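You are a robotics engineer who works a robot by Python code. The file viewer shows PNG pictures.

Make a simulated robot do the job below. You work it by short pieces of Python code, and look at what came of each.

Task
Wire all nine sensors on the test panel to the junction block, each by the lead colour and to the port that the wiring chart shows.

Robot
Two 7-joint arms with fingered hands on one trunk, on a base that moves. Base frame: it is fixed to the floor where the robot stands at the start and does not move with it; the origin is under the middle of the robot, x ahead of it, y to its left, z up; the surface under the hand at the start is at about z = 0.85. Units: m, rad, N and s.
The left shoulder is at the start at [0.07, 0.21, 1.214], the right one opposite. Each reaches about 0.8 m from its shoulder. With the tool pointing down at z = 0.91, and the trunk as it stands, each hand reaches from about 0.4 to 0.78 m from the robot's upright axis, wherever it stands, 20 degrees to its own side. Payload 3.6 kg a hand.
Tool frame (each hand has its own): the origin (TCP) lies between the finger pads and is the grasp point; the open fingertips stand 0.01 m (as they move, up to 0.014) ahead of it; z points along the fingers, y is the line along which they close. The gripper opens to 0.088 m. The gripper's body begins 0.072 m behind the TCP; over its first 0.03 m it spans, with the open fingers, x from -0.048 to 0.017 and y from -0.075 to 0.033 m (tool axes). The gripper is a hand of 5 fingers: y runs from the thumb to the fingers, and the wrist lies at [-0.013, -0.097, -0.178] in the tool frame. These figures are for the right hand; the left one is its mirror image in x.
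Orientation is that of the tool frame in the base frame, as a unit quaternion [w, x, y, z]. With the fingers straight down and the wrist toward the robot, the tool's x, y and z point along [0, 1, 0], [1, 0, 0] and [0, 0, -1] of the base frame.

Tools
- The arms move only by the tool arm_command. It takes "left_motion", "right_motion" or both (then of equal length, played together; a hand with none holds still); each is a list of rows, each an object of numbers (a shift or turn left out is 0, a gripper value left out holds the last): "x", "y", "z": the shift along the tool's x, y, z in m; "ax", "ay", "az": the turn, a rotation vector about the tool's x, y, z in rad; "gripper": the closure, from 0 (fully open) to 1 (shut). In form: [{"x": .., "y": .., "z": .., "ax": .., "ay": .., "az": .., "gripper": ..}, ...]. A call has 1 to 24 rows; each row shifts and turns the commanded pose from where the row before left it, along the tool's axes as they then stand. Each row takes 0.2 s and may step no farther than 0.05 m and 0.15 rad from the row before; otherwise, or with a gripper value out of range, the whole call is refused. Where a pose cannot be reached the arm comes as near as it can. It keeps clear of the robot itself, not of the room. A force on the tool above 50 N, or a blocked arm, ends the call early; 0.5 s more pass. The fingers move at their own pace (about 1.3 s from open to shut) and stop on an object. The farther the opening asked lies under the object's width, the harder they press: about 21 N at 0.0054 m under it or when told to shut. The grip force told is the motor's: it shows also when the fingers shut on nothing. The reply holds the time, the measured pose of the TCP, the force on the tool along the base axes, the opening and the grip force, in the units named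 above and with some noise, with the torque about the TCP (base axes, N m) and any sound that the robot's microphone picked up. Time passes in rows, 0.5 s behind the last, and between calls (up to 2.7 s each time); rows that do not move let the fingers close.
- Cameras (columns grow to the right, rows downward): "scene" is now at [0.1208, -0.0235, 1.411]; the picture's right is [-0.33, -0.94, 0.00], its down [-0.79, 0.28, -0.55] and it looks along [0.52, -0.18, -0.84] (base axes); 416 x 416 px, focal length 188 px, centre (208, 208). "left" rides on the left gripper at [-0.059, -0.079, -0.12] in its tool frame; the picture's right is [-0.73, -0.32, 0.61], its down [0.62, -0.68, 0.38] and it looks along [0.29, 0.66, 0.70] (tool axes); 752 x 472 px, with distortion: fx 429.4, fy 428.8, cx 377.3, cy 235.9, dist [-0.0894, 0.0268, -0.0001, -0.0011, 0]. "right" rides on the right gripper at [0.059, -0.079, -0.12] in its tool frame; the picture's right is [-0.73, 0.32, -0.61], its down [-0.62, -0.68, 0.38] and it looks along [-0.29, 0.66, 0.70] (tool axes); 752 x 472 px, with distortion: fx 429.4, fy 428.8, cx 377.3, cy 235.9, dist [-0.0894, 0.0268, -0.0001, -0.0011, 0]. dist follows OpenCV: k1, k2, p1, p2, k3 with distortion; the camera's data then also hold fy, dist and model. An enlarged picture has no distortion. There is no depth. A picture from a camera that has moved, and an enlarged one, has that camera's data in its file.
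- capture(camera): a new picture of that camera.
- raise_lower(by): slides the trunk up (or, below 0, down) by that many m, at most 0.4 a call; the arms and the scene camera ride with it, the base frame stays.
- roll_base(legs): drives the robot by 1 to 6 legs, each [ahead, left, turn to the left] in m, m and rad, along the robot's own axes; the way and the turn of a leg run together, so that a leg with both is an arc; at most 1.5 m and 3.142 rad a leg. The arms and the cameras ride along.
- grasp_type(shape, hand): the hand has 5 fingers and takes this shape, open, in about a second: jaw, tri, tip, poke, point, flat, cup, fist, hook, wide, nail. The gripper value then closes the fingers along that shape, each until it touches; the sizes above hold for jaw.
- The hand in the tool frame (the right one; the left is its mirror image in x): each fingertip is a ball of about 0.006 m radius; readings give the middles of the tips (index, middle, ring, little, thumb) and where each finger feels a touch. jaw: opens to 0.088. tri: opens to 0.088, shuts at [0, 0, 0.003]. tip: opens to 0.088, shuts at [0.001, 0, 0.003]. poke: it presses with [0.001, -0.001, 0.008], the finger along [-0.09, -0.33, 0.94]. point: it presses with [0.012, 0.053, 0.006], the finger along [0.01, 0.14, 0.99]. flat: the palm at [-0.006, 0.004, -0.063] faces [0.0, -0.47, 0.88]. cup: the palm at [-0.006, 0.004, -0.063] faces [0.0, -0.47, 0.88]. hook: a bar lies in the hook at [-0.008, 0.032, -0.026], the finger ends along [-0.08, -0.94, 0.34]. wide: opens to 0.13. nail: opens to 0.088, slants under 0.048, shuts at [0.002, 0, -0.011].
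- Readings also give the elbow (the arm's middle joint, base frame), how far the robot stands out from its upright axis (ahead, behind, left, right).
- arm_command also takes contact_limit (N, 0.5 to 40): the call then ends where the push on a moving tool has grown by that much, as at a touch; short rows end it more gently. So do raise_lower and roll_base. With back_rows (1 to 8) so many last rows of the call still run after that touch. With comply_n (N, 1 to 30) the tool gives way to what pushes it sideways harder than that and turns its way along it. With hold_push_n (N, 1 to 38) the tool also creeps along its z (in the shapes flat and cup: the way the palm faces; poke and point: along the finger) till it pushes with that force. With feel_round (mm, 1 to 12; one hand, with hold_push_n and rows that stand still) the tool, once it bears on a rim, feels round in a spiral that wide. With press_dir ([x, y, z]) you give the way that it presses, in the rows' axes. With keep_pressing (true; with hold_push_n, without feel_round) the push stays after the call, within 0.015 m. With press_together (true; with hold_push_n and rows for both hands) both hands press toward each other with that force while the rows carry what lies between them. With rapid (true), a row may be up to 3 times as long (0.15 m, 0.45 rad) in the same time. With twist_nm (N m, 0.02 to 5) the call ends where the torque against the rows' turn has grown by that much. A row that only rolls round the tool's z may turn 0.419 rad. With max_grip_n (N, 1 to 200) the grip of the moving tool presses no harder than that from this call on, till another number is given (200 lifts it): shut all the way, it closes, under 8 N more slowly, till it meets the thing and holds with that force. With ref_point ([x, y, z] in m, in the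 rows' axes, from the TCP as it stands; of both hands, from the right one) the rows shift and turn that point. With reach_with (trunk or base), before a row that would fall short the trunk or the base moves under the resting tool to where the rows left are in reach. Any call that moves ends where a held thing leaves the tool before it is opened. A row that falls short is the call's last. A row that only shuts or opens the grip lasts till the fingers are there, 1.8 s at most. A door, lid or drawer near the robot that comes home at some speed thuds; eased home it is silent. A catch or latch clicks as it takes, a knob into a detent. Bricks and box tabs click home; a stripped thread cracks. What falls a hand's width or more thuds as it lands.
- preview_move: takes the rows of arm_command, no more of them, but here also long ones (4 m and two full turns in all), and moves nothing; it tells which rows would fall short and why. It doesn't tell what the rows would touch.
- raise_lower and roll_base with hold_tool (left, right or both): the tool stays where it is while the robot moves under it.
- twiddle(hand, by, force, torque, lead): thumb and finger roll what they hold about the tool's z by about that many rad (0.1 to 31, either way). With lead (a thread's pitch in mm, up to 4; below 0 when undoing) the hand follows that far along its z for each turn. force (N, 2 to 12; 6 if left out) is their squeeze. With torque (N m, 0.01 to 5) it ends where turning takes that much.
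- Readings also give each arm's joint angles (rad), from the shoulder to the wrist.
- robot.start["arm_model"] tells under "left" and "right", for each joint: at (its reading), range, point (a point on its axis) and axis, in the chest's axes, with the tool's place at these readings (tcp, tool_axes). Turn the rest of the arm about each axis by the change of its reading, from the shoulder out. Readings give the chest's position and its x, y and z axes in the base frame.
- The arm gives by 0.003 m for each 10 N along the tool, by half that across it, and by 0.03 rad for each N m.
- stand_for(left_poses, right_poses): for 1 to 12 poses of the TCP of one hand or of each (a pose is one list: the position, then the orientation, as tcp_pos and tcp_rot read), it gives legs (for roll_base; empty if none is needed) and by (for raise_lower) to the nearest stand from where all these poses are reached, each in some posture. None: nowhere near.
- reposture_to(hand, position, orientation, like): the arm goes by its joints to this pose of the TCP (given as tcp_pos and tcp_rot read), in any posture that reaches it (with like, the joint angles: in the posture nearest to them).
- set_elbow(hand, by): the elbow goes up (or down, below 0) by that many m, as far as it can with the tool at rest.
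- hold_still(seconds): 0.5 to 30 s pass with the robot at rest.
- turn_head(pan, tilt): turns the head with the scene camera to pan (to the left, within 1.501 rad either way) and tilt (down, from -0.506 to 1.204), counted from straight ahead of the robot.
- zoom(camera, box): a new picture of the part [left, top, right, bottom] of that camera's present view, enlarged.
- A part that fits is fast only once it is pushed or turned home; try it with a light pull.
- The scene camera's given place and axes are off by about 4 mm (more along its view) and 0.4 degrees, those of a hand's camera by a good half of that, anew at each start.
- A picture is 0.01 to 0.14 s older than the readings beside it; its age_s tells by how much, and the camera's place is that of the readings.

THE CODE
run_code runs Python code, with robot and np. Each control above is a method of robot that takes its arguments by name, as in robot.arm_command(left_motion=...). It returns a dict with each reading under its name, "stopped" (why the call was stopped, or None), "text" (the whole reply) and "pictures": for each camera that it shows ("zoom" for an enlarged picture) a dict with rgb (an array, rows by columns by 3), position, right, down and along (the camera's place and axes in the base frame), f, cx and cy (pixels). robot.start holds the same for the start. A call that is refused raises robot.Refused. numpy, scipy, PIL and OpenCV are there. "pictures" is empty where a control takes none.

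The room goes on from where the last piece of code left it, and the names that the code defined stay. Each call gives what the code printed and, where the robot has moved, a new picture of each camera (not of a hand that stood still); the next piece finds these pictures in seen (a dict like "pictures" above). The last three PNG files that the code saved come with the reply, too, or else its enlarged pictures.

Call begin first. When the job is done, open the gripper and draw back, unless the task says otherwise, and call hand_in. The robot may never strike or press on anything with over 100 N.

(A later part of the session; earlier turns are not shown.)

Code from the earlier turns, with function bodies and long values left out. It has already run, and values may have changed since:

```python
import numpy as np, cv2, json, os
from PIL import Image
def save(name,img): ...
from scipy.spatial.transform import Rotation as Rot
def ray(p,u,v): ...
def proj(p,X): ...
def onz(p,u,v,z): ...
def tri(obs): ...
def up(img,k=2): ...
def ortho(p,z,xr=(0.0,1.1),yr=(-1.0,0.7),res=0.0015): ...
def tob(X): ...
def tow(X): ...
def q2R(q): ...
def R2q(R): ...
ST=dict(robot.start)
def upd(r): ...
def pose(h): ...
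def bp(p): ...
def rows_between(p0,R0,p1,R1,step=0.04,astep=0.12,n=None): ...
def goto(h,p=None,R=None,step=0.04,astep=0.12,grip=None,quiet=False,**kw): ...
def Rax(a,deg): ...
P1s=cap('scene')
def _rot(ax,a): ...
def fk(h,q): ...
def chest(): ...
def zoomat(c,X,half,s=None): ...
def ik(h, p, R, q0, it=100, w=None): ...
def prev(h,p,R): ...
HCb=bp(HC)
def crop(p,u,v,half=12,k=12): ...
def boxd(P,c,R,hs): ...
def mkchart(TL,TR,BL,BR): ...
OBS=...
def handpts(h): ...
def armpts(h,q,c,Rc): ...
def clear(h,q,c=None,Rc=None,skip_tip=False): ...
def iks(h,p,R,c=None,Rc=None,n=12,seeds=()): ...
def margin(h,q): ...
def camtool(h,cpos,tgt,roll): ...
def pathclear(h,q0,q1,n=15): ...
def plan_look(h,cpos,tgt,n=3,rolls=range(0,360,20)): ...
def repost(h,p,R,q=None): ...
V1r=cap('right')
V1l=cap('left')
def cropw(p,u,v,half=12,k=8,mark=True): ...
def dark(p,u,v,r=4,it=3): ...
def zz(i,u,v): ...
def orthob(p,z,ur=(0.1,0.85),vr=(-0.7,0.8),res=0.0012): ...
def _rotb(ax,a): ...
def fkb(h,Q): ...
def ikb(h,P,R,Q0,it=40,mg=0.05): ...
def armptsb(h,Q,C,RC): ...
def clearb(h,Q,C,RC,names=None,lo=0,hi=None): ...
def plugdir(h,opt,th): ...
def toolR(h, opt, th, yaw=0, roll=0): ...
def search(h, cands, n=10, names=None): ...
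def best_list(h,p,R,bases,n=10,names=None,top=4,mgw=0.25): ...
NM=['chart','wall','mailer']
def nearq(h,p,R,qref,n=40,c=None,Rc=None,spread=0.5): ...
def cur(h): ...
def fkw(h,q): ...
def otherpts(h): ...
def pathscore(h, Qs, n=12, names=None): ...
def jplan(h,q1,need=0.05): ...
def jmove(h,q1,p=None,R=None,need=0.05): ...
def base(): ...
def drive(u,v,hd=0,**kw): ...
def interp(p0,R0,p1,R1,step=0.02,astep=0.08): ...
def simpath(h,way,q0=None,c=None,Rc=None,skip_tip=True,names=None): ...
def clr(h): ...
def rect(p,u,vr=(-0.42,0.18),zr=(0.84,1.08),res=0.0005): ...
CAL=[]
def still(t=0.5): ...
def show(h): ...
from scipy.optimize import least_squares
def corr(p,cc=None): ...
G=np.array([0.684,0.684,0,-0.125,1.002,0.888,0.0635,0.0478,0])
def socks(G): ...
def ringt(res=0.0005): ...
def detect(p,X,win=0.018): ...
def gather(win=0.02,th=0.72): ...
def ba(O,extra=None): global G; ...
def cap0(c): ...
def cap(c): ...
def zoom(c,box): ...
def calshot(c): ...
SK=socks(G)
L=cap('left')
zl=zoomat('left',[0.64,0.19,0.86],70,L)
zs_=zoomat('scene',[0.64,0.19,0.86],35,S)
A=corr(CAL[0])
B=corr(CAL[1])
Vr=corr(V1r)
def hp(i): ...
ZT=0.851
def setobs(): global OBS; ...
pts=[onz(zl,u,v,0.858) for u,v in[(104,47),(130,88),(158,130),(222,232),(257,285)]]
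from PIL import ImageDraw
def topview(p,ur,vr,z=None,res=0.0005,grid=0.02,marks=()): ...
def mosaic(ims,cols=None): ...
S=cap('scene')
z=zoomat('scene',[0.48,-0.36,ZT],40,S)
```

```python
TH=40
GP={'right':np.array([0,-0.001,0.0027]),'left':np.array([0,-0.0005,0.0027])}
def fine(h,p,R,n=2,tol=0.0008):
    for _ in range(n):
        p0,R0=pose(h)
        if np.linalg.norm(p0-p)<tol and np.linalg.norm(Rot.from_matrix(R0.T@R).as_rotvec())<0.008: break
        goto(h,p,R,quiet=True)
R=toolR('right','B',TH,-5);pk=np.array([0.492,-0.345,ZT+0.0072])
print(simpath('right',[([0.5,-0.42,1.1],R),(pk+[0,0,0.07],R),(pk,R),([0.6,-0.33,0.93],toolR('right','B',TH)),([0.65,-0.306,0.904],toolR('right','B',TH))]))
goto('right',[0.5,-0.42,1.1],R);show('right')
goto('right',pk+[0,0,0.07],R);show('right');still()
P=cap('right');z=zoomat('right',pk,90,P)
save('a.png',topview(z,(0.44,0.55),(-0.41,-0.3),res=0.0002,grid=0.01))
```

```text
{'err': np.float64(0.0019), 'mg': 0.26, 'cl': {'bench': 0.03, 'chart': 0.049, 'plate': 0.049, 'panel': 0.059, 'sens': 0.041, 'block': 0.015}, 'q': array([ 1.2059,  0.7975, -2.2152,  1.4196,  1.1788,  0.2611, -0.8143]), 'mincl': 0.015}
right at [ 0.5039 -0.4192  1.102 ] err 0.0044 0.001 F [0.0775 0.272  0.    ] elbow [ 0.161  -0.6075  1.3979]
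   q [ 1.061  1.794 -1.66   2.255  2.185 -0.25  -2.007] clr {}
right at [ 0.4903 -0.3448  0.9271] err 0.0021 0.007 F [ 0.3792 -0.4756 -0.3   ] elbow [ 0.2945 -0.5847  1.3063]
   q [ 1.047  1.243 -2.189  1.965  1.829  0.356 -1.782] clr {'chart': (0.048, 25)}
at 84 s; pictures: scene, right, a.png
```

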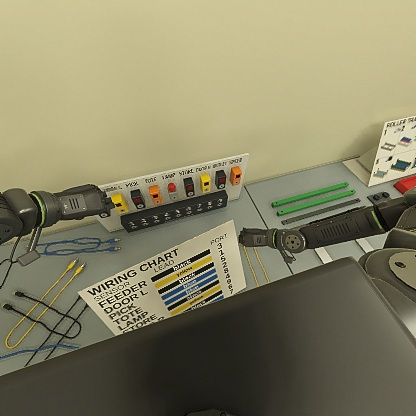

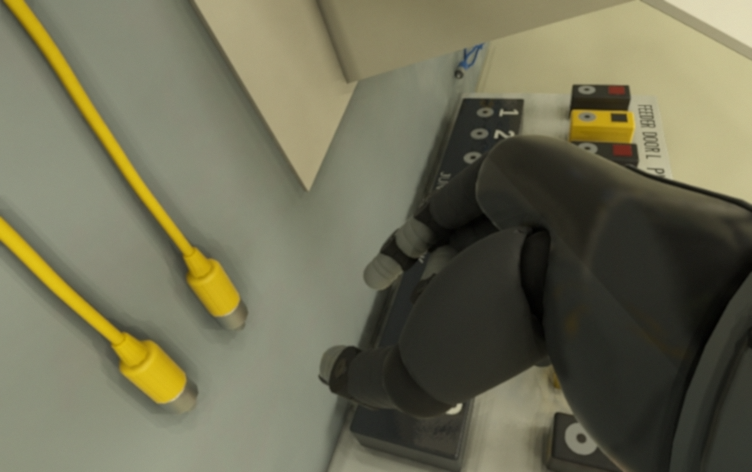

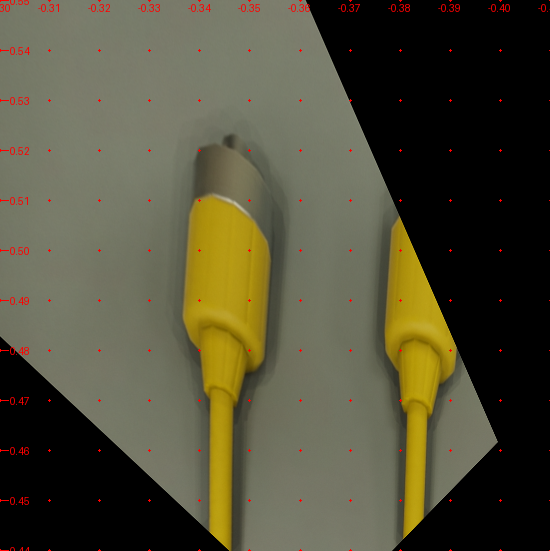

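```python
def F(h): return tob(ST[h+'_force'])
def tips(h):
    p,R=pose(h);return p+np.array(ST[h+'_fingertips'])@R.T
def shift(h,d,n=1,**kw):
    p,R=pose(h);dd=R.T@np.array(d,float)/n
    return upd(robot.arm_command(**{h+'_motion':[dict(x=float(dd[0]),y=float(dd[1]),z=float(dd[2])) for _ in range(n)]},**kw))
R=toolR('right','B',TH,-4);pk=np.array([0.4915,-0.3455,ZT+0.0072])
pt=pk-R@GP['right']
goto('right',pt+[0,0,0.012],R);fine('right',pt+[0,0,0.012],R)
r=shift('right',[0,0,-0.018],n=12,contact_limit=2.5);print(r['text'])
print(tips('right'))
```

```text
right at [ 0.491  -0.3452  0.8724] err 0.0014 0.007 F [-0.0585  0.3108 -0.5   ] elbow [ 0.3097 -0.5681  1.2724]
STOPPED: stopped in row 11 (right hand): the force on the tool changed by as much as was asked; the commanded pose now lies on the row's line, as far along as the tool got
time_s: 88.5
left_tcp_pos: [0.5241, -0.2259, 1.199]
left_tcp_rot: [0.077, 0.924, -0.237, 0.291]
left_force: [-0.1, 0.4, -0.9]
left_wrist_torque: [0.02, -0.01, -0.04]
left_width: 0.0262
left_gripper_force: 0.1
left_shape: tip
left_fingertips: [[-0.0003, 0.0193, 0.0043], [0.0068, -0.0032, -0.0392], [0.0207, -0.0065, -0.0455], [0.0313, -0.0066, -0.0523], [-0.0005, -0.0208, 0.0032]]
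left_joint angles: [1.025, 1.257, -1.093, 2.395, 1.232, -0.813, -0.602]
left_elbow: [0.4731, 0.1984, 1.3305]
right_tcp_pos: [0.2589, -0.5383, 0.8599]
right_tcp_rot: [0.329, 0.265, 0.901, -0.097]
right_force: [0.1, 0.5, 0.0]
right_wrist_torque: [-0.01, -0.03, 0.02]
right_width: 0.0274
right_gripper_force: 0.0
right_shape: tip
right_fingertips: [[-0.0004, 0.0193, 0.0034], [-0.0076, -0.0037, -0.0403], [-0.0212, -0.0056, -0.0466], [-0.0309, -0.0071, -0.0518], [-0.0002, -0.0208, 0.0016]]
right_joint angles: [0.86, 1.077, -2.126, 1.709, 1.583, 0.445, -1.531]
right_elbow: [0.0031, -0.6416, 1.2617]
right joints allow a turn about the tool's z of: [4.189, -0.698]
trunk travel left (down, up): [-0.917, 0.023]
robot x, y, heading: [0.0711, -0.143, -0.521]
stands out: [0.455, 0.267, 0.562, 0.542]
chest position: [0.073, -0.1439, 1.3808]
chest axes: [[0.868, -0.4965, -0.0019], [0.4965, 0.868, 0.0002], [0.0015, -0.0011, 1.0]]
head pan, tilt: [-0.298, 0.998]
stopped in row 11 (right hand): the force on the tool changed by as much as was asked; the commanded pose now lies on the row's line, as far along as the tool got
[[ 0.4917 -0.3253  0.8575]
 [ 0.4677 -0.3468  0.8956]
 [ 0.4739 -0.3491  0.9092]
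 [ 0.4778 -0.3509  0.9194]
 [ 0.4879 -0.3653  0.8588]]
at 88 s; pictures: scene, right
```

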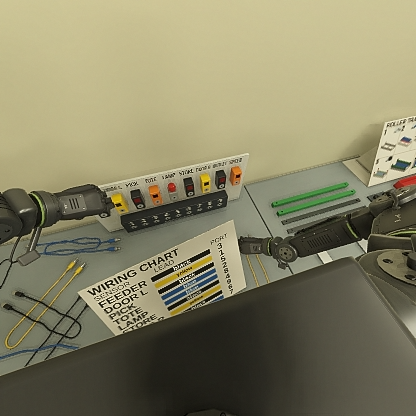

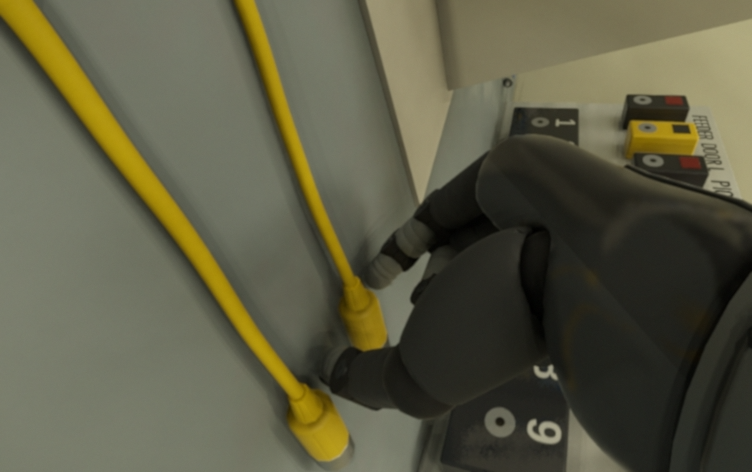

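```python
def grip(h,g,**kw):
    r=upd(robot.arm_command(**{h+'_motion':[{'gripper':float(g)}]},**kw));return r
def ginfo(h): print('w',ST[h+'_width'],'gf',ST[h+'_gripper_force'],'idx',ST[h+'_fingertips'][0],'th',ST[h+'_fingertips'][4],[ (k,v) for k,v in LAST.items() if 'touch' in k or 'sound' in k or 'feel' in k])
_upd=upd
def upd(r):
    global LAST;LAST={k:v for k,v in r.items() if k!='pictures'};return _upd(r)
r=grip('right',1.0);ginfo('right');print([l for l in r['text'].split('\n') if l.startswith('right')]);print(tips('right')[[0,4]])
z1=zoomat('right',pose('right')[0],70)
shift('right',[0,0,0.05],n=6);ginfo('right');still()
z2=zoomat('right',pose('right')[0],70)
save('a.png',np.hstack([z1['rgb'],z2['rgb']]))
```

```text
w 0.0106 gf 0.0 idx [0.0001, 0.0108, 0.0036] th [-0.0007, -0.0139, 0.0019] [('right_touch', [[0.0021, 0.0121, 0.0089], None, None, None, [0.0007, -0.007, 0.0039]])]
['right_tcp_pos: [0.259, -0.5378, 0.8604]', 'right_tcp_rot: [0.329, 0.265, 0.901, -0.097]', 'right_force: [-0.4, -0.3, 2.5]', 'right_mean force: [0.15, 0.34, 0.61]', 'right_wrist_torque: [0.05, -0.02, -0.02]', 'right_width: 0.0106', 'right_gripper_force: 0.0', 'right_shape: tip', 'right_fingertips: [[0.0001, 0.0108, 0.0036], [-0.0076, -0.0037, -0.0403], [-0.0212, -0.0056, -0.0466], [-0.0309, -0.0071, -0.0518], [-0.0007, -0.0139, 0.0019]]', 'right_touch: [[0.0021, 0.0121, 0.0089], -, -, -, [0.0007, -0.007, 0.0039]]', 'right_joint angles: [0.86, 1.077, -2.126, 1.709, 1.581, 0.445, -1.529]', 'right_elbow: [0.0031, -0.6416, 1.2617]', "right joints allow a turn about the tool's z of: [4.189, -0.698]"]
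[[ 0.4908 -0.3333  0.8576]
 [ 0.4887 -0.3579  0.8594]]
w 0.009 gf 9.8 idx [0.0009, 0.008, 0.0034] th [-0.0008, -0.0131, 0.0014] [('right_touch', [[-0.0001, 0.0049, 0.0034], None, None, None, [0.0009, -0.0093, 0.0038]])]
at 92 s; pictures: scene, right, a.png
```

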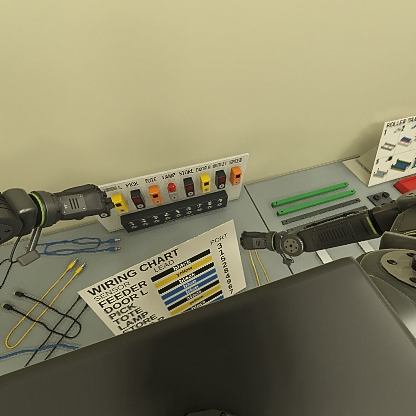

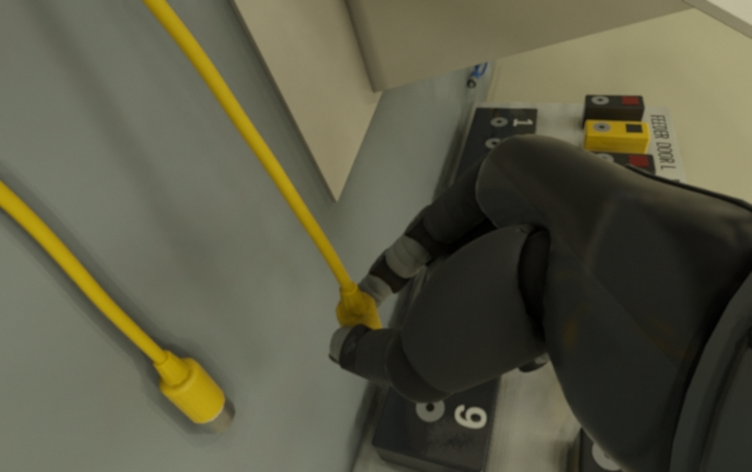

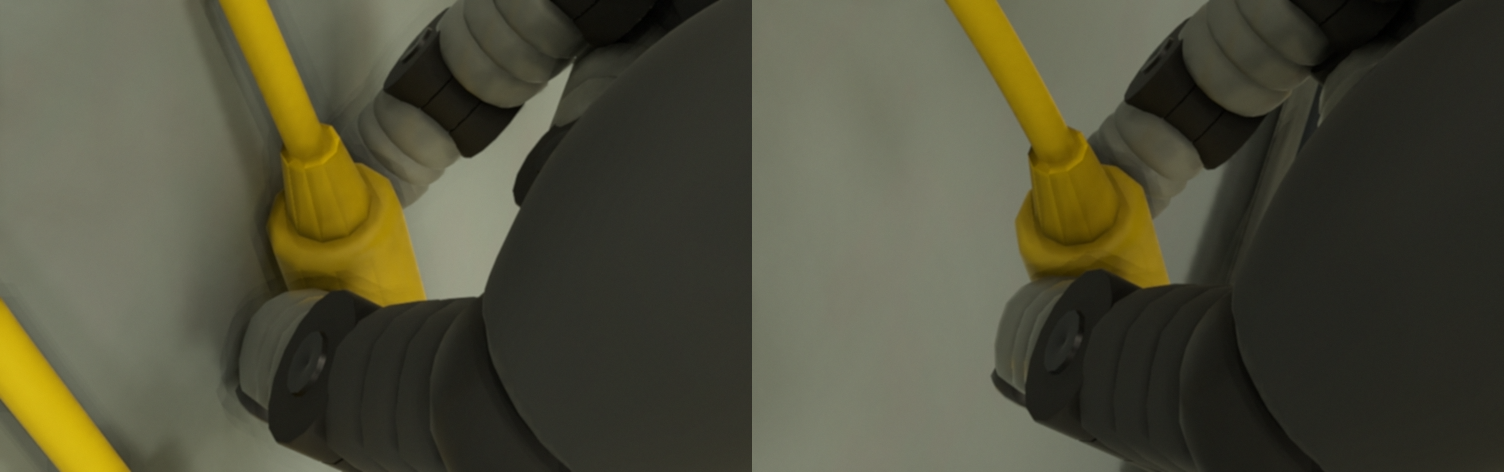

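```python
R=toolR('right','B',TH,0)
print(simpath('right',[([0.56,-0.34,0.92],R),([0.61,-0.306,0.906],R),([0.652,-0.306,0.906],R)]))
goto('right',[0.56,-0.34,0.92],R,step=0.02);goto('right',[0.605,-0.306,0.906],R,step=0.02);show('right');still();ginfo('right')
pr=pose('right')[0]
zl=zoomat('left',pr+[0.01,0,0.01],40);zs_=zoomat('scene',pr+[0.01,0,0],35);zr=zoomat('right',pr,70)
save('a.png',mosaic([zl['rgb'],zs_['rgb']]));save('b.png',zr['rgb'])
```

```text
{'err': np.float64(0.0001), 'mg': 0.3, 'cl': {'chart': 0.057, 'panel': 0.057, 'sens': 0.038, 'block': 0.014}, 'q': array([ 1.2437,  0.7824, -2.2694,  1.4197,  1.2264,  0.2842, -0.8283]), 'mincl': 0.014}
right at [ 0.5613 -0.3412  0.9197] err 0.0018 0.005 F [-0.8837 -0.2629  0.5   ] elbow [ 0.3297 -0.5679  1.2965]
right at [ 0.6039 -0.3058  0.9084] err 0.0027 0.008 F [-0.5539  0.3784 -1.    ] elbow [ 0.3637 -0.5379  1.2753]
   q [ 1.065  0.958 -2.03   1.621  1.447  0.173 -1.26 ] clr {'bench': (0.052, 17), 'block': (0.061, 24)}
w 0.0099 gf 10.1 idx [0.001, 0.0082, 0.0029] th [0.001, -0.0121, 0.0017] [('right_touch', [[-0.0001, 0.0055, 0.0026], None, None, None, [0.0011, -0.0079, 0.0024]])]
at 95 s; pictures: scene, right, a.png, b.png
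```

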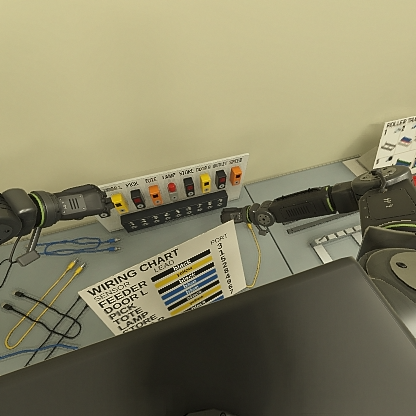

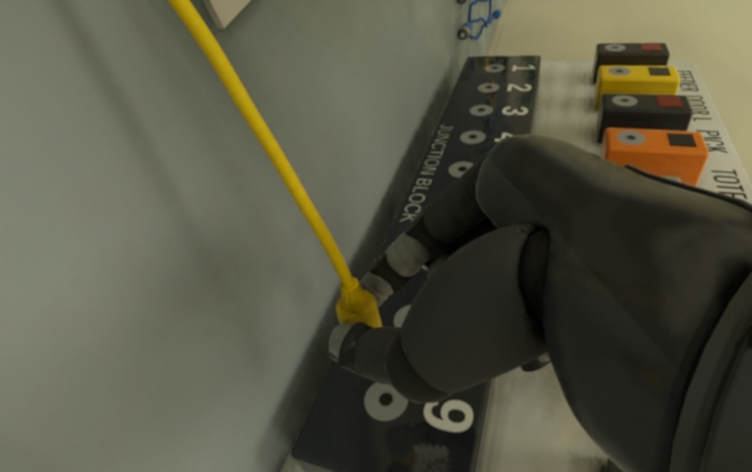

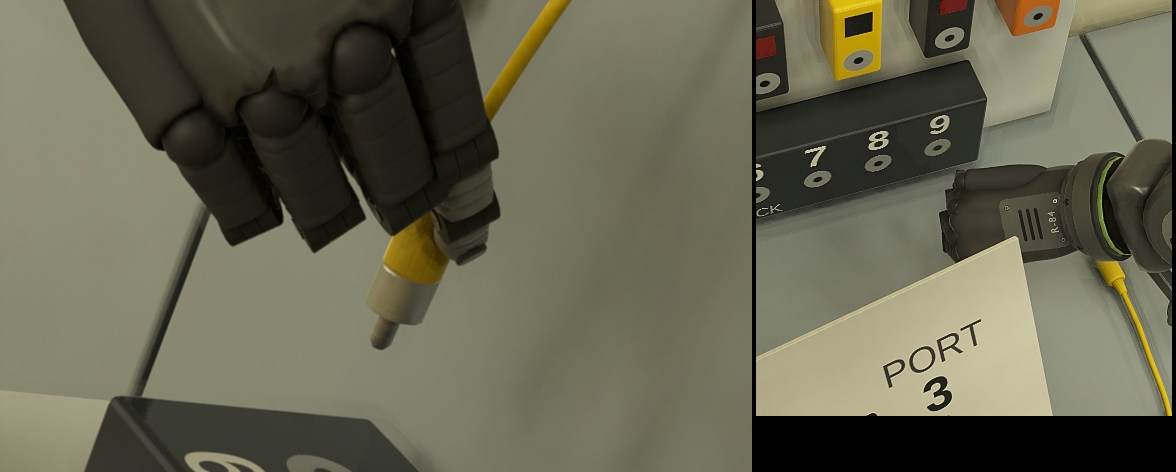

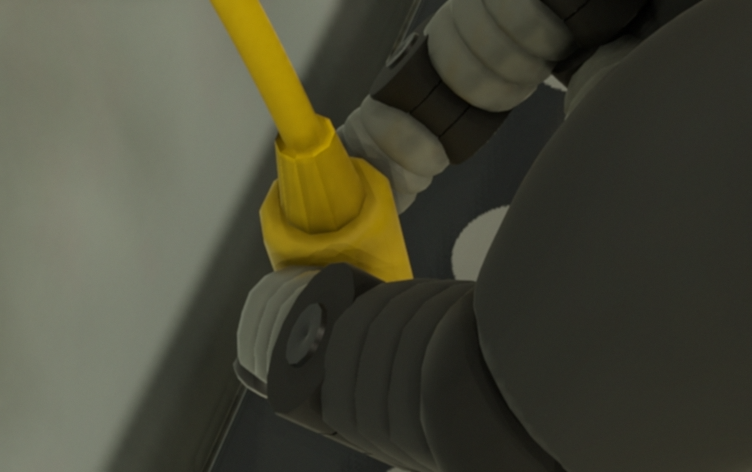

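```python
PROF=[(0.0025,0.0024),(0.010,0.0024),(0.010,0.0069),(0.0195,0.0069),(0.0195,0.0073),(0.0405,0.0073),(0.041,0.0040),(0.051,0.0028)]
def frame(a):
    b=np.cross(a,[0.1,0.05,1]);b/=np.linalg.norm(b);return b,np.cross(a,b)
def drawplug(p,tip,a,im=None,col=(255,0,255)):
    im=p['rgb'].copy() if im is None else im;b,c=frame(a);t=np.linspace(0,2*np.pi,25)[:,None]
    for s,r in PROF:
        uv=proj(p,tip-a*s+r*(np.cos(t)*b+np.sin(t)*c));cv2.polylines(im,[np.round(uv*8).astype(np.int32)],False,col,1,cv2.LINE_AA,3)
    uv=proj(p,[tip,tip-a*0.051]);cv2.polylines(im,[np.round(uv*8).astype(np.int32)],False,(0,255,255),1,cv2.LINE_AA,3)
    return im
def dirv(yaw,pit): return np.array([np.cos(pit)*np.cos(yaw),np.cos(pit)*np.sin(yaw),np.sin(pit)])
PL={}
def fitplug(h,pts,axpts=(),pri=1.0):
    # pts: (pic,u,v,s) point on the axis s behind the tip ; axpts: (pic,u,v) anywhere on the axis
    p,R=pose(h);a0=R@plugdir(h,'B',TH);g=tips(h)[[0,4]].mean(0);b,c=frame(a0)
    def un(x):
        a=a0+x[3]*b+x[4]*c;a/=np.linalg.norm(a);return g+a0*0.031+x[:3],a
    def res(x):
        tip,a=un(x);r=[]
        for P,u,v,s in pts:
            o,d=ray(P,u,v);X=tip-a*s-o;r+=list((X-d*(X@d))/0.0005)
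        for P,u,v in axpts:
            o,d=ray(P,u,v);n=np.cross(d,a);n/=np.linalg.norm(n);r.append((tip-o)@n/0.0004)
        X=g-tip;r+=list((X-a*(X@a))/0.0015*pri);r+=[x[3]/0.2,x[4]/0.2,(X@a+0.031)/0.005]
        return np.array(r)
    s=least_squares(res,np.zeros(5));tip,a=un(s.x)
    PL[h]=(R.T@(tip-p),R.T@a)
    X=g-tip
    print('tip',tip,'yaw %.1f pitch %.1f'%(np.degrees(np.arctan2(a[1],a[0])),np.degrees(np.arcsin(a[2]))),'grip behind tip %.4f off'%(-X@a),X-a*(X@a),'cost %.1f'%s.cost,'tool',PL[h])
    return tip,a
tip,a=fitplug('right',[(zl,380,340,0.0025),(zr,304,137,0.051),(zr,321,200,0.041)],[(zl,400,288),(zl,412,255)])
save('a.png',mosaic([drawplug(zl,tip,a),drawplug(zr,tip,a)]))
```

```text
tip [ 0.6385 -0.3054  0.905 ] yaw 2.9 pitch 0.6 grip behind tip 0.0339 off [ 0.     -0.0008  0.0014] cost 2.1 tool (array([-0.0241,  0.0007,  0.0249]), array([-0.7676,  0.0543,  0.6386]))
at 95 s; pictures: a.png
```

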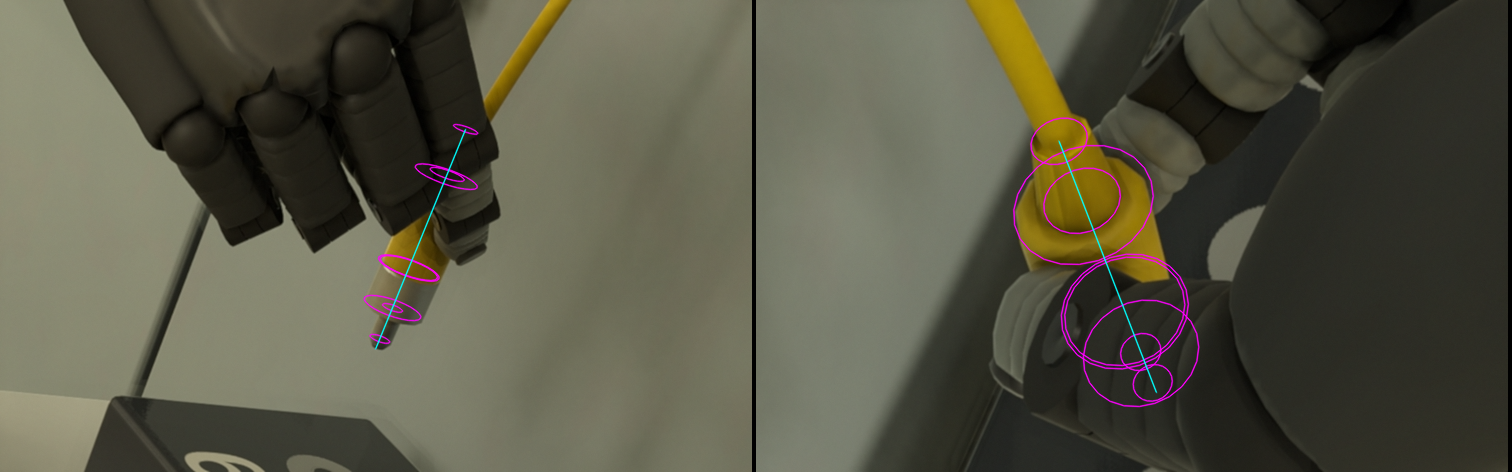

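```python
AX=dirv(G[2],0)
def plugw(h):
    p,R=pose(h);return p+R@PL[h][0],R@PL[h][1]
def align(h,tip,Rn=None,ax=None):
    ax=AX if ax is None else ax
    Rn=toolR(h,'B',TH) if Rn is None else Rn
    a=Rn@PL[h][1];w=np.cross(a,ax);R=Rot.from_rotvec(w/max(np.linalg.norm(w),1e-9)*np.arccos(np.clip(a@ax,-1,1))).as_matrix()@Rn
    return np.array(tip)-R@PL[h][0],R
def rep(h,j):
    t,a=plugw(h);print('tip-socket mm',np.round((t-SK[j])*1000,1),'yaw %.1f pit %.1f'%(np.degrees(np.arctan2(a[1],a[0])),np.degrees(np.arcsin(a[2]))),'F',F(h),'w',ST[h+'_width'],'gf',ST[h+'_gripper_force'],[(k,v) for k,v in LAST.items() if 'sound' in k or 'mean' in k and h in k])
j=17
p,R=align('right',SK[j]-AX*0.005);goto('right',p,R,step=0.01);fine('right',p,R,3,0.0006);still();rep('right',j)
tip,a=plugw('right');zl=zoomat('left',tip,40);save('a.png',drawplug(zl,tip,a))
for k in range(1):
    r=shift('right',AX*0.018,n=12,contact_limit=4);rep('right',j);print(r['text'].split('\n')[-3:])
still();rep('right',j)
tip,a=plugw('right');zl=zoomat('left',tip,40);save('b.png',mosaic([zl['rgb'],drawplug(zl,tip,a)]))
```

```text
right at [ 0.633  -0.3053  0.908 ] err 0.0007 0.005 F [ 0.6413 -0.3297  0.2   ] elbow [ 0.374  -0.5293  1.2682]
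tip-socket mm [-3.8  0.4 -1. ] yaw -0.0 pit -0.1 F [-0.2135 -0.2333  0.1   ] w 0.0099 gf 9.7 [('right_mean force', [0.3, 0.41, 0.06])]
STOPPED: stopped in row 7 (right hand): the force on the tool changed by as much as was asked; the commanded pose now lies on the row's line, as far along as the tool got
tip-socket mm [-0.  -0.3 -1.1] yaw 0.1 pit -0.2 F [-2.0022  1.7467  0.5   ] w 0.0082 gf 17.5 []
['chest axes: [[0.8681, -0.4964, -0.0018], [0.4964, 0.8681, -0.0002], [0.0017, -0.0008, 1.0]]', 'head pan, tilt: [-0.298, 0.998]', "stopped in row 7 (right hand): the force on the tool changed by as much as was asked; the commanded pose now lies on the row's line, as far along as the tool got"]
tip-socket mm [ 3.1 -0.4  0. ] yaw -0.0 pit -0.1 F [-0.1063 -0.6314  0.3   ] w 0.0083 gf 9.9 [('right_mean force', [-0.53, 0.44, -0.26])]
at 102 s; pictures: scene, right, a.png, b.png
```

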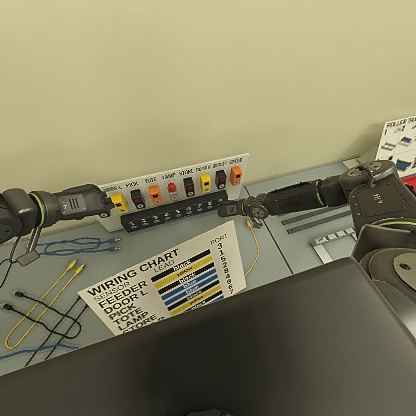

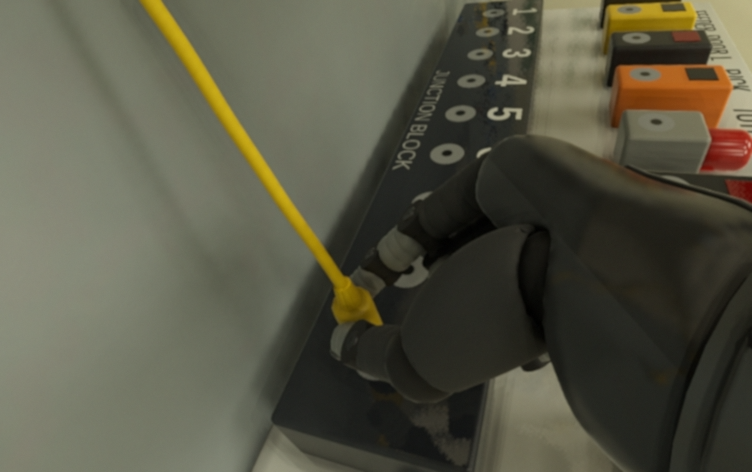

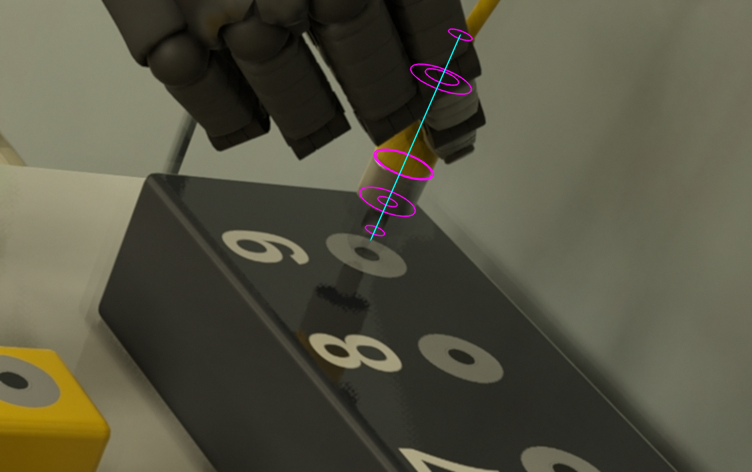

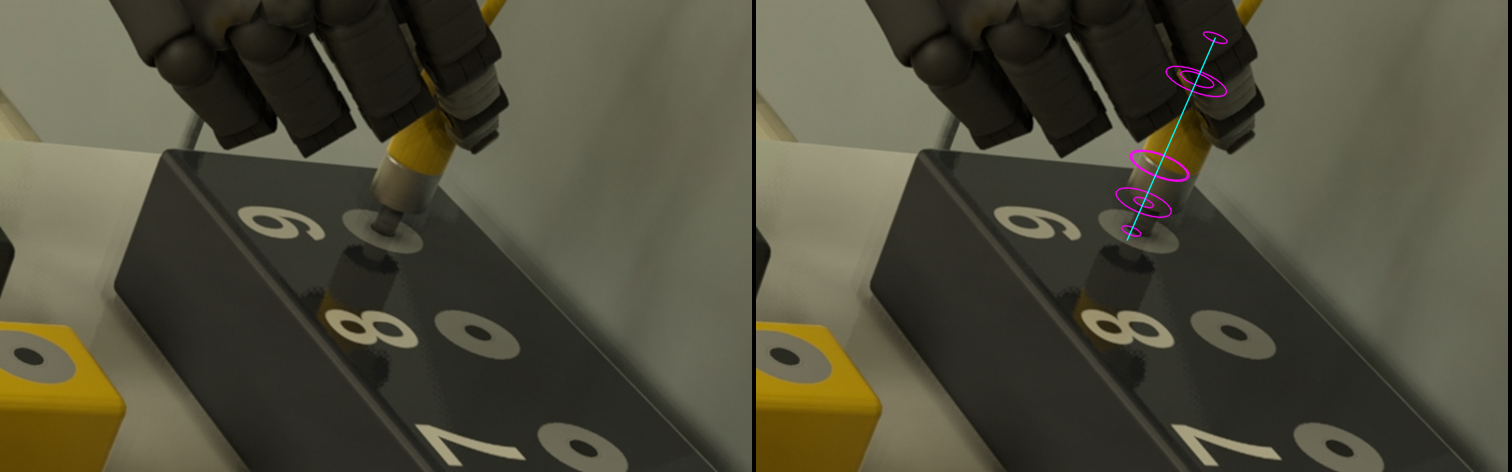

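```python
for k in range(5):
    r=shift('right',AX*0.002,n=2);still();rep('right',j);print('   ',ST['right_fingertips'][0],ST['right_fingertips'][4],[l for l in r['text'].split('\n') if 'sound' in l or 'click' in l])
    if F('right')[0]<-9: break
tip,a=plugw('right');zl=zoomat('left',tip,40);zr=zoomat('right',pose('right')[0],70);save('b.png',mosaic([zl['rgb'],drawplug(zr,tip,a)]))
```

```text
tip-socket mm [ 2.8 -0.2 -1.3] yaw -0.0 pit -0.2 F [-1.5835  0.3775 -0.7   ] w 0.0077 gf 9.6 [('right_mean force', [-1.56, 1.05, 0.28])]
    [0.0024, 0.0092, 0.0043] [0.001, -0.0111, 0.0023] []
tip-socket mm [ 3.8  1.2 -1. ] yaw 0.2 pit -0.2 F [-3.2461  2.5422 -0.1   ] w 0.007 gf 20.7 [('right_mean force', [-2.19, 3.43, -0.47])]
    [0.0011, 0.0093, 0.0042] [0.002, -0.0114, 0.0014] []
tip-socket mm [ 5.3  1.9 -0.7] yaw 0.2 pit -0.2 F [-5.2764  2.9    -0.1   ] w 0.007 gf 21.5 [('right_mean force', [-3.17, 5.12, -0.62])]
    [0.0011, 0.0093, 0.0042] [0.002, -0.0114, 0.0014] []
tip-socket mm [ 5.8  2.5 -0.1] yaw 0.0 pit -0.3 F [-8.5679  1.4113 -1.5   ] w 0.0072 gf 21.6 [('right_mean force', [-5.55, 5.42, -0.45])]
    [0.0014, 0.0078, 0.0026] [0.002, -0.0114, 0.0014] []
tip-socket mm [ 7.7  1.7 -0.7] yaw 0.3 pit -0.4 F [-10.7061   3.1968  -0.3   ] w 0.0073 gf 21.6 [('right_mean force', [-7.64, 7.09, -0.46])]
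    [0.0014, 0.0078, 0.0026] [0.002, -0.0114, 0.0014] []
at 108 s; pictures: scene, right, b.png
```

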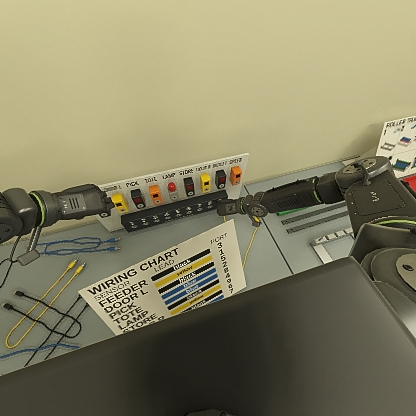

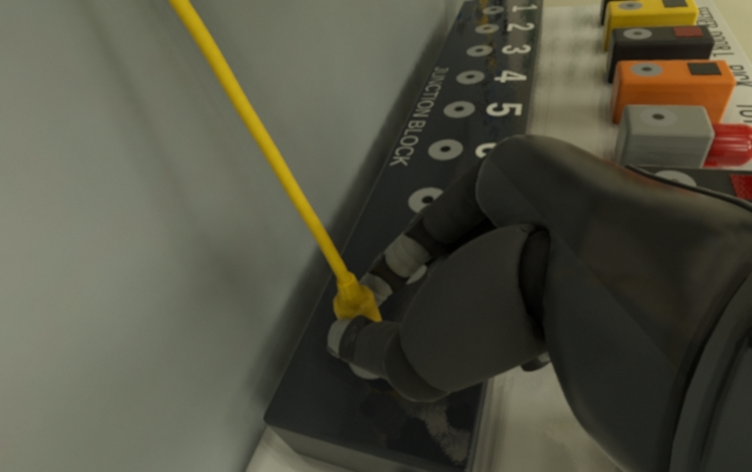

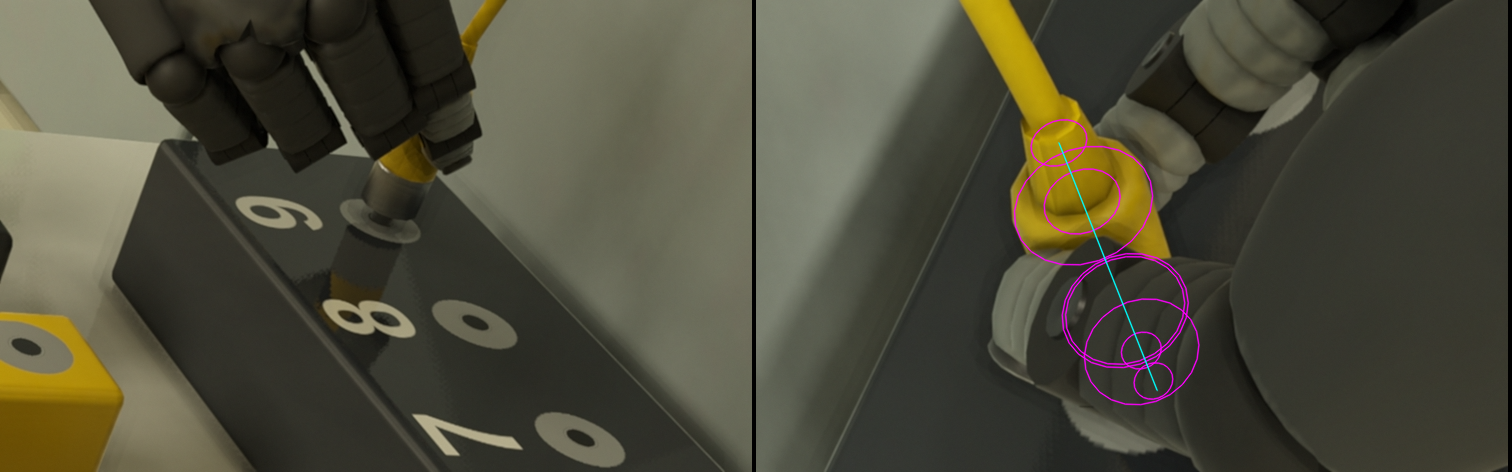

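```python
def Fm(h): return tob(ST[h+'_mean force'])
def snd(r): return [l for l in r['text'].split('\n') if any(w in l for w in('sound','click','heard','thud','snap'))]
for k in range(4):
    r=shift('right',AX*0.0015+[0,0.0003,0],n=2);s1=snd(r);r=still();rep('right',j);print('   ',Fm('right'),ST['right_fingertips'][0],ST['right_fingertips'][4],s1,snd(r))
    if Fm('right')[0]<-16 or s1: break
tip,a=plugw('right');zl=zoomat('left',tip,40);zr=zoomat('right',pose('right')[0],70);save('b.png',mosaic([zl['rgb'],drawplug(zr,tip,a)]))
```

```text
tip-socket mm [ 8.4  1.4 -0.8] yaw 0.1 pit -0.5 F [-11.4628   2.0889  -0.4   ] w 0.0069 gf 20.3 [('right_mean force', [-8.85, 8.28, -0.7])]
    [-11.7597   2.9308  -0.7   ] [0.0014, 0.0078, 0.0026] [0.002, -0.0114, 0.0014] [] []
tip-socket mm [11.4  2.5 -0.4] yaw 0.1 pit -0.3 F [-9.1218  1.7897  0.    ] w 0.0068 gf 21.5 [('right_mean force', [-7.25, 5.16, -0.79])]
    [-8.8443  0.9827 -0.79  ] [0.0014, 0.0078, 0.0026] [0.0013, -0.0107, 0.0016] ['heard: snap'] []
at 111 s; pictures: scene, right, b.png
```

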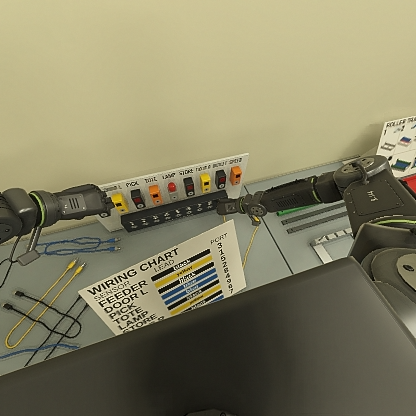

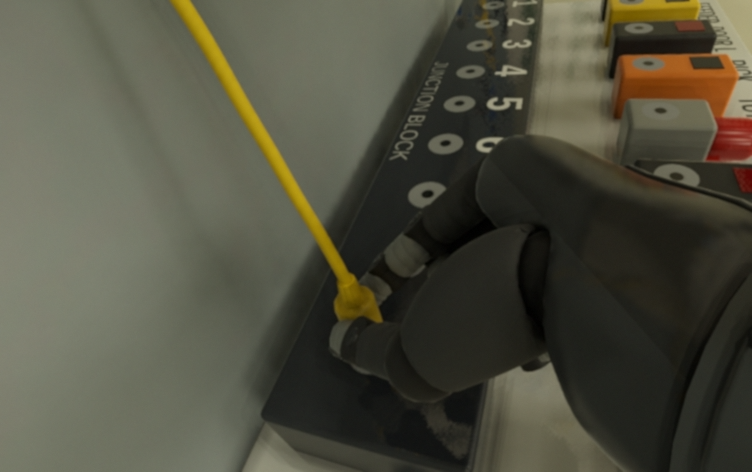

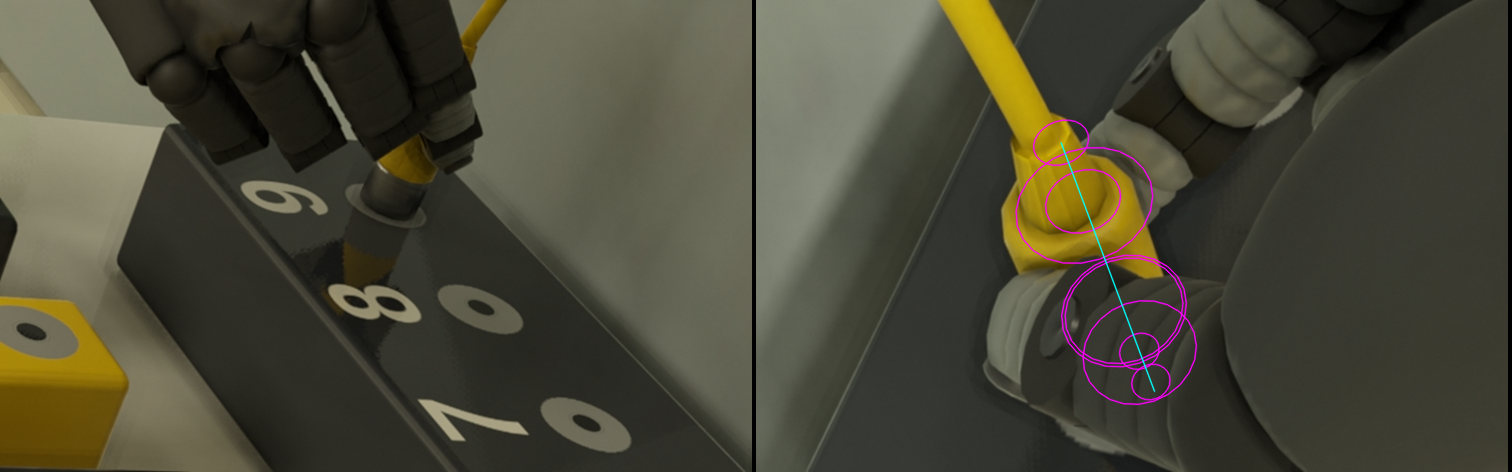

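```python
r=shift('right',-AX*0.008,n=8,contact_limit=11);still();rep('right',j);print(Fm('right'),snd(r))
def unload(h):
    f=Fm(h);shift(h,f*0.0003);still()
unload('right');rep('right',j);print(Fm('right'))
r=grip('right',0.70);print(snd(r));ginfo('right')
shift('right',[-0.008,0,0.03],n=4);shift('right',[-0.03,-0.03,0.06],n=4);show('right');still()
zl=zoomat('left',SK[j]-AX*0.02,40);save('a.png',drawplug(zl,SK[j]+AX*0.01,AX));
S=cap('scene');z=zoomat('scene',[0.5,-0.36,ZT],45,S)
save('b.png',topview(z,(0.3,0.7),(-0.48,-0.24),res=0.0006))
```

```text
tip-socket mm [ 8.3 -0.2 -0.3] yaw -0.1 pit -0.2 F [ 3.4093 -0.1624 -0.6   ] w 0.0072 gf 21.2 [('right_mean force', [2.29, -2.01, -1.01])]
[ 2.9785 -0.6426 -1.01  ] []
tip-socket mm [ 8.5  0.2 -0.3] yaw -0.1 pit -0.2 F [ 2.904   0.1286 -0.3   ] w 0.0068 gf 21.1 [('right_mean force', [2.35, -1.56, -0.05])]
[ 2.812  -0.2202 -0.05  ]
[]
w 0.03 gf 0.0 idx [0.0015, 0.0199, 0.0026] th [-0.0011, -0.0194, 0.0016] []
   q [ 1.428  1.145 -2.234  1.881  1.93   0.089 -1.625] clr {'sens': (0.06, 24)}
at 120 s; pictures: scene, right, a.png, b.png
```

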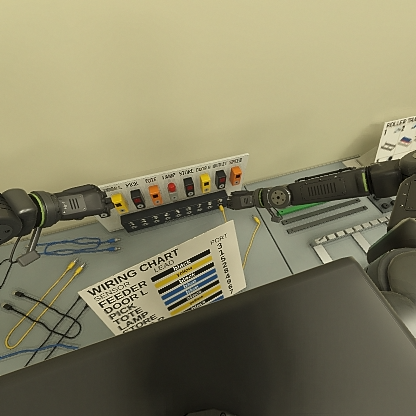

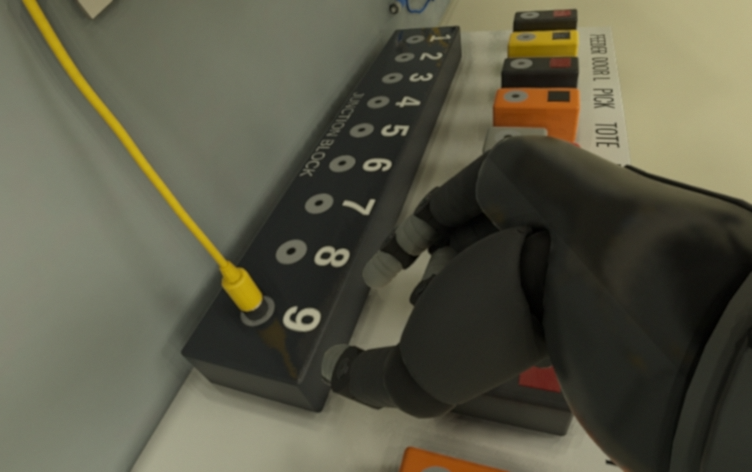

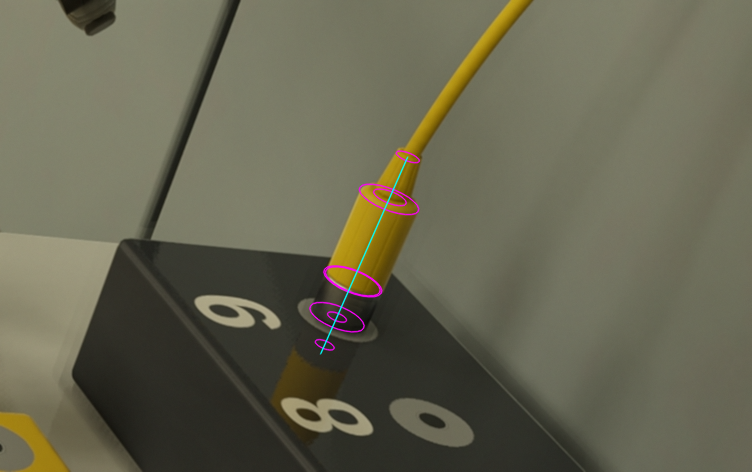

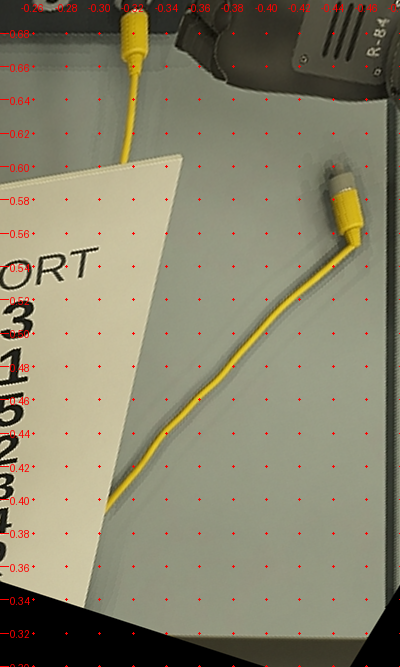

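```python
R35=toolR('right','B',35)
print(simpath('right',[([0.58,-0.42,1.1],R35),([0.56,-0.42,1.22],R35)]))
goto('right',[0.58,-0.42,1.1],R35);goto('right',[0.56,-0.42,1.22],R35);show('right')
goto('left',[0.57,0.03,1.22],toolR('left','B',35));show('left')
drive(0.03,0.14,0)
upd(robot.turn_head(pan=0.6,tilt=0.95))
S=cap('scene');ims=[]
for X in([0.65,0.28,ZT],[0.65,0.55,ZT],[0.4,0.33,ZT],[0.38,0.58,ZT]):
    ims.append(ortho(zoomat('scene',X,48,S),ZT+0.006,(0.16,0.8),(0.1,0.76),0.0005))
def blend(ims):
    acc=0;ws=0
    for i in ims:
        w=cv2.distanceTransform((i.sum(2)>0).astype(np.uint8),cv2.DIST_L2,3)[...,None]**3;acc=acc+i*w;ws=ws+w
    return (acc/np.maximum(ws,1e-6)).astype(np.uint8)
def gridon(a,ur,vr,res,grid=0.05):
    im=Image.fromarray(a);d=ImageDraw.Draw(im)
    for u in np.arange(np.ceil(ur[0]/grid)*grid,ur[1],grid):
        y=(ur[1]-u)/res;d.text((2,y-5),'%.2f'%u,fill=(255,0,0))
        for v in np.arange(np.ceil(vr[0]/grid)*grid,vr[1],grid):
            x=(vr[1]-v)/res;d.ellipse([x-1.5,y-1.5,x+1.5,y+1.5],fill=(255,0,0))
    for v in np.arange(np.ceil(vr[0]/grid)*grid,vr[1],grid):
        x=(vr[1]-v)/res;d.text((x-12,2),'%.2f'%v,fill=(255,0,0))
    return np.array(im)
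save('a.png',gridon(blend(ims),(0.16,0.8),(0.1,0.76),0.0005))
```

```text
{'err': np.float64(0.0002), 'mg': 0.4, 'cl': {}, 'q': array([ 1.5741,  1.677 , -1.6037,  2.1115,  2.0703, -0.8221, -1.5697]), 'mincl': 0.066}
right at [ 0.5792 -0.4208  1.0983] err 0.0021 0.010 F [ 0.3784  0.5539 -0.9   ] elbow [ 0.2322 -0.6062  1.3678]
right at [ 0.5633 -0.4197  1.22  ] err 0.0033 0.005 F [-0.9224 -0.399   0.5   ] elbow [ 0.1918 -0.6094  1.3852]
   q [ 1.447  1.676 -1.477  2.115  2.073 -0.817 -1.564] clr {}
left at [0.5705 0.0303 1.2208] err 0.0010 0.006 F [ 0.1368 -1.0683 -0.6   ] elbow [0.3471 0.3875 1.3234]
   q [ 1.089  1.145 -1.068  2.4    1.204 -0.929 -0.497] clr {}
base [0.031  0.135  0.4521] chest [0.0326 0.1352 1.3808]
at 128 s; pictures: scene, right, left, a.png
```

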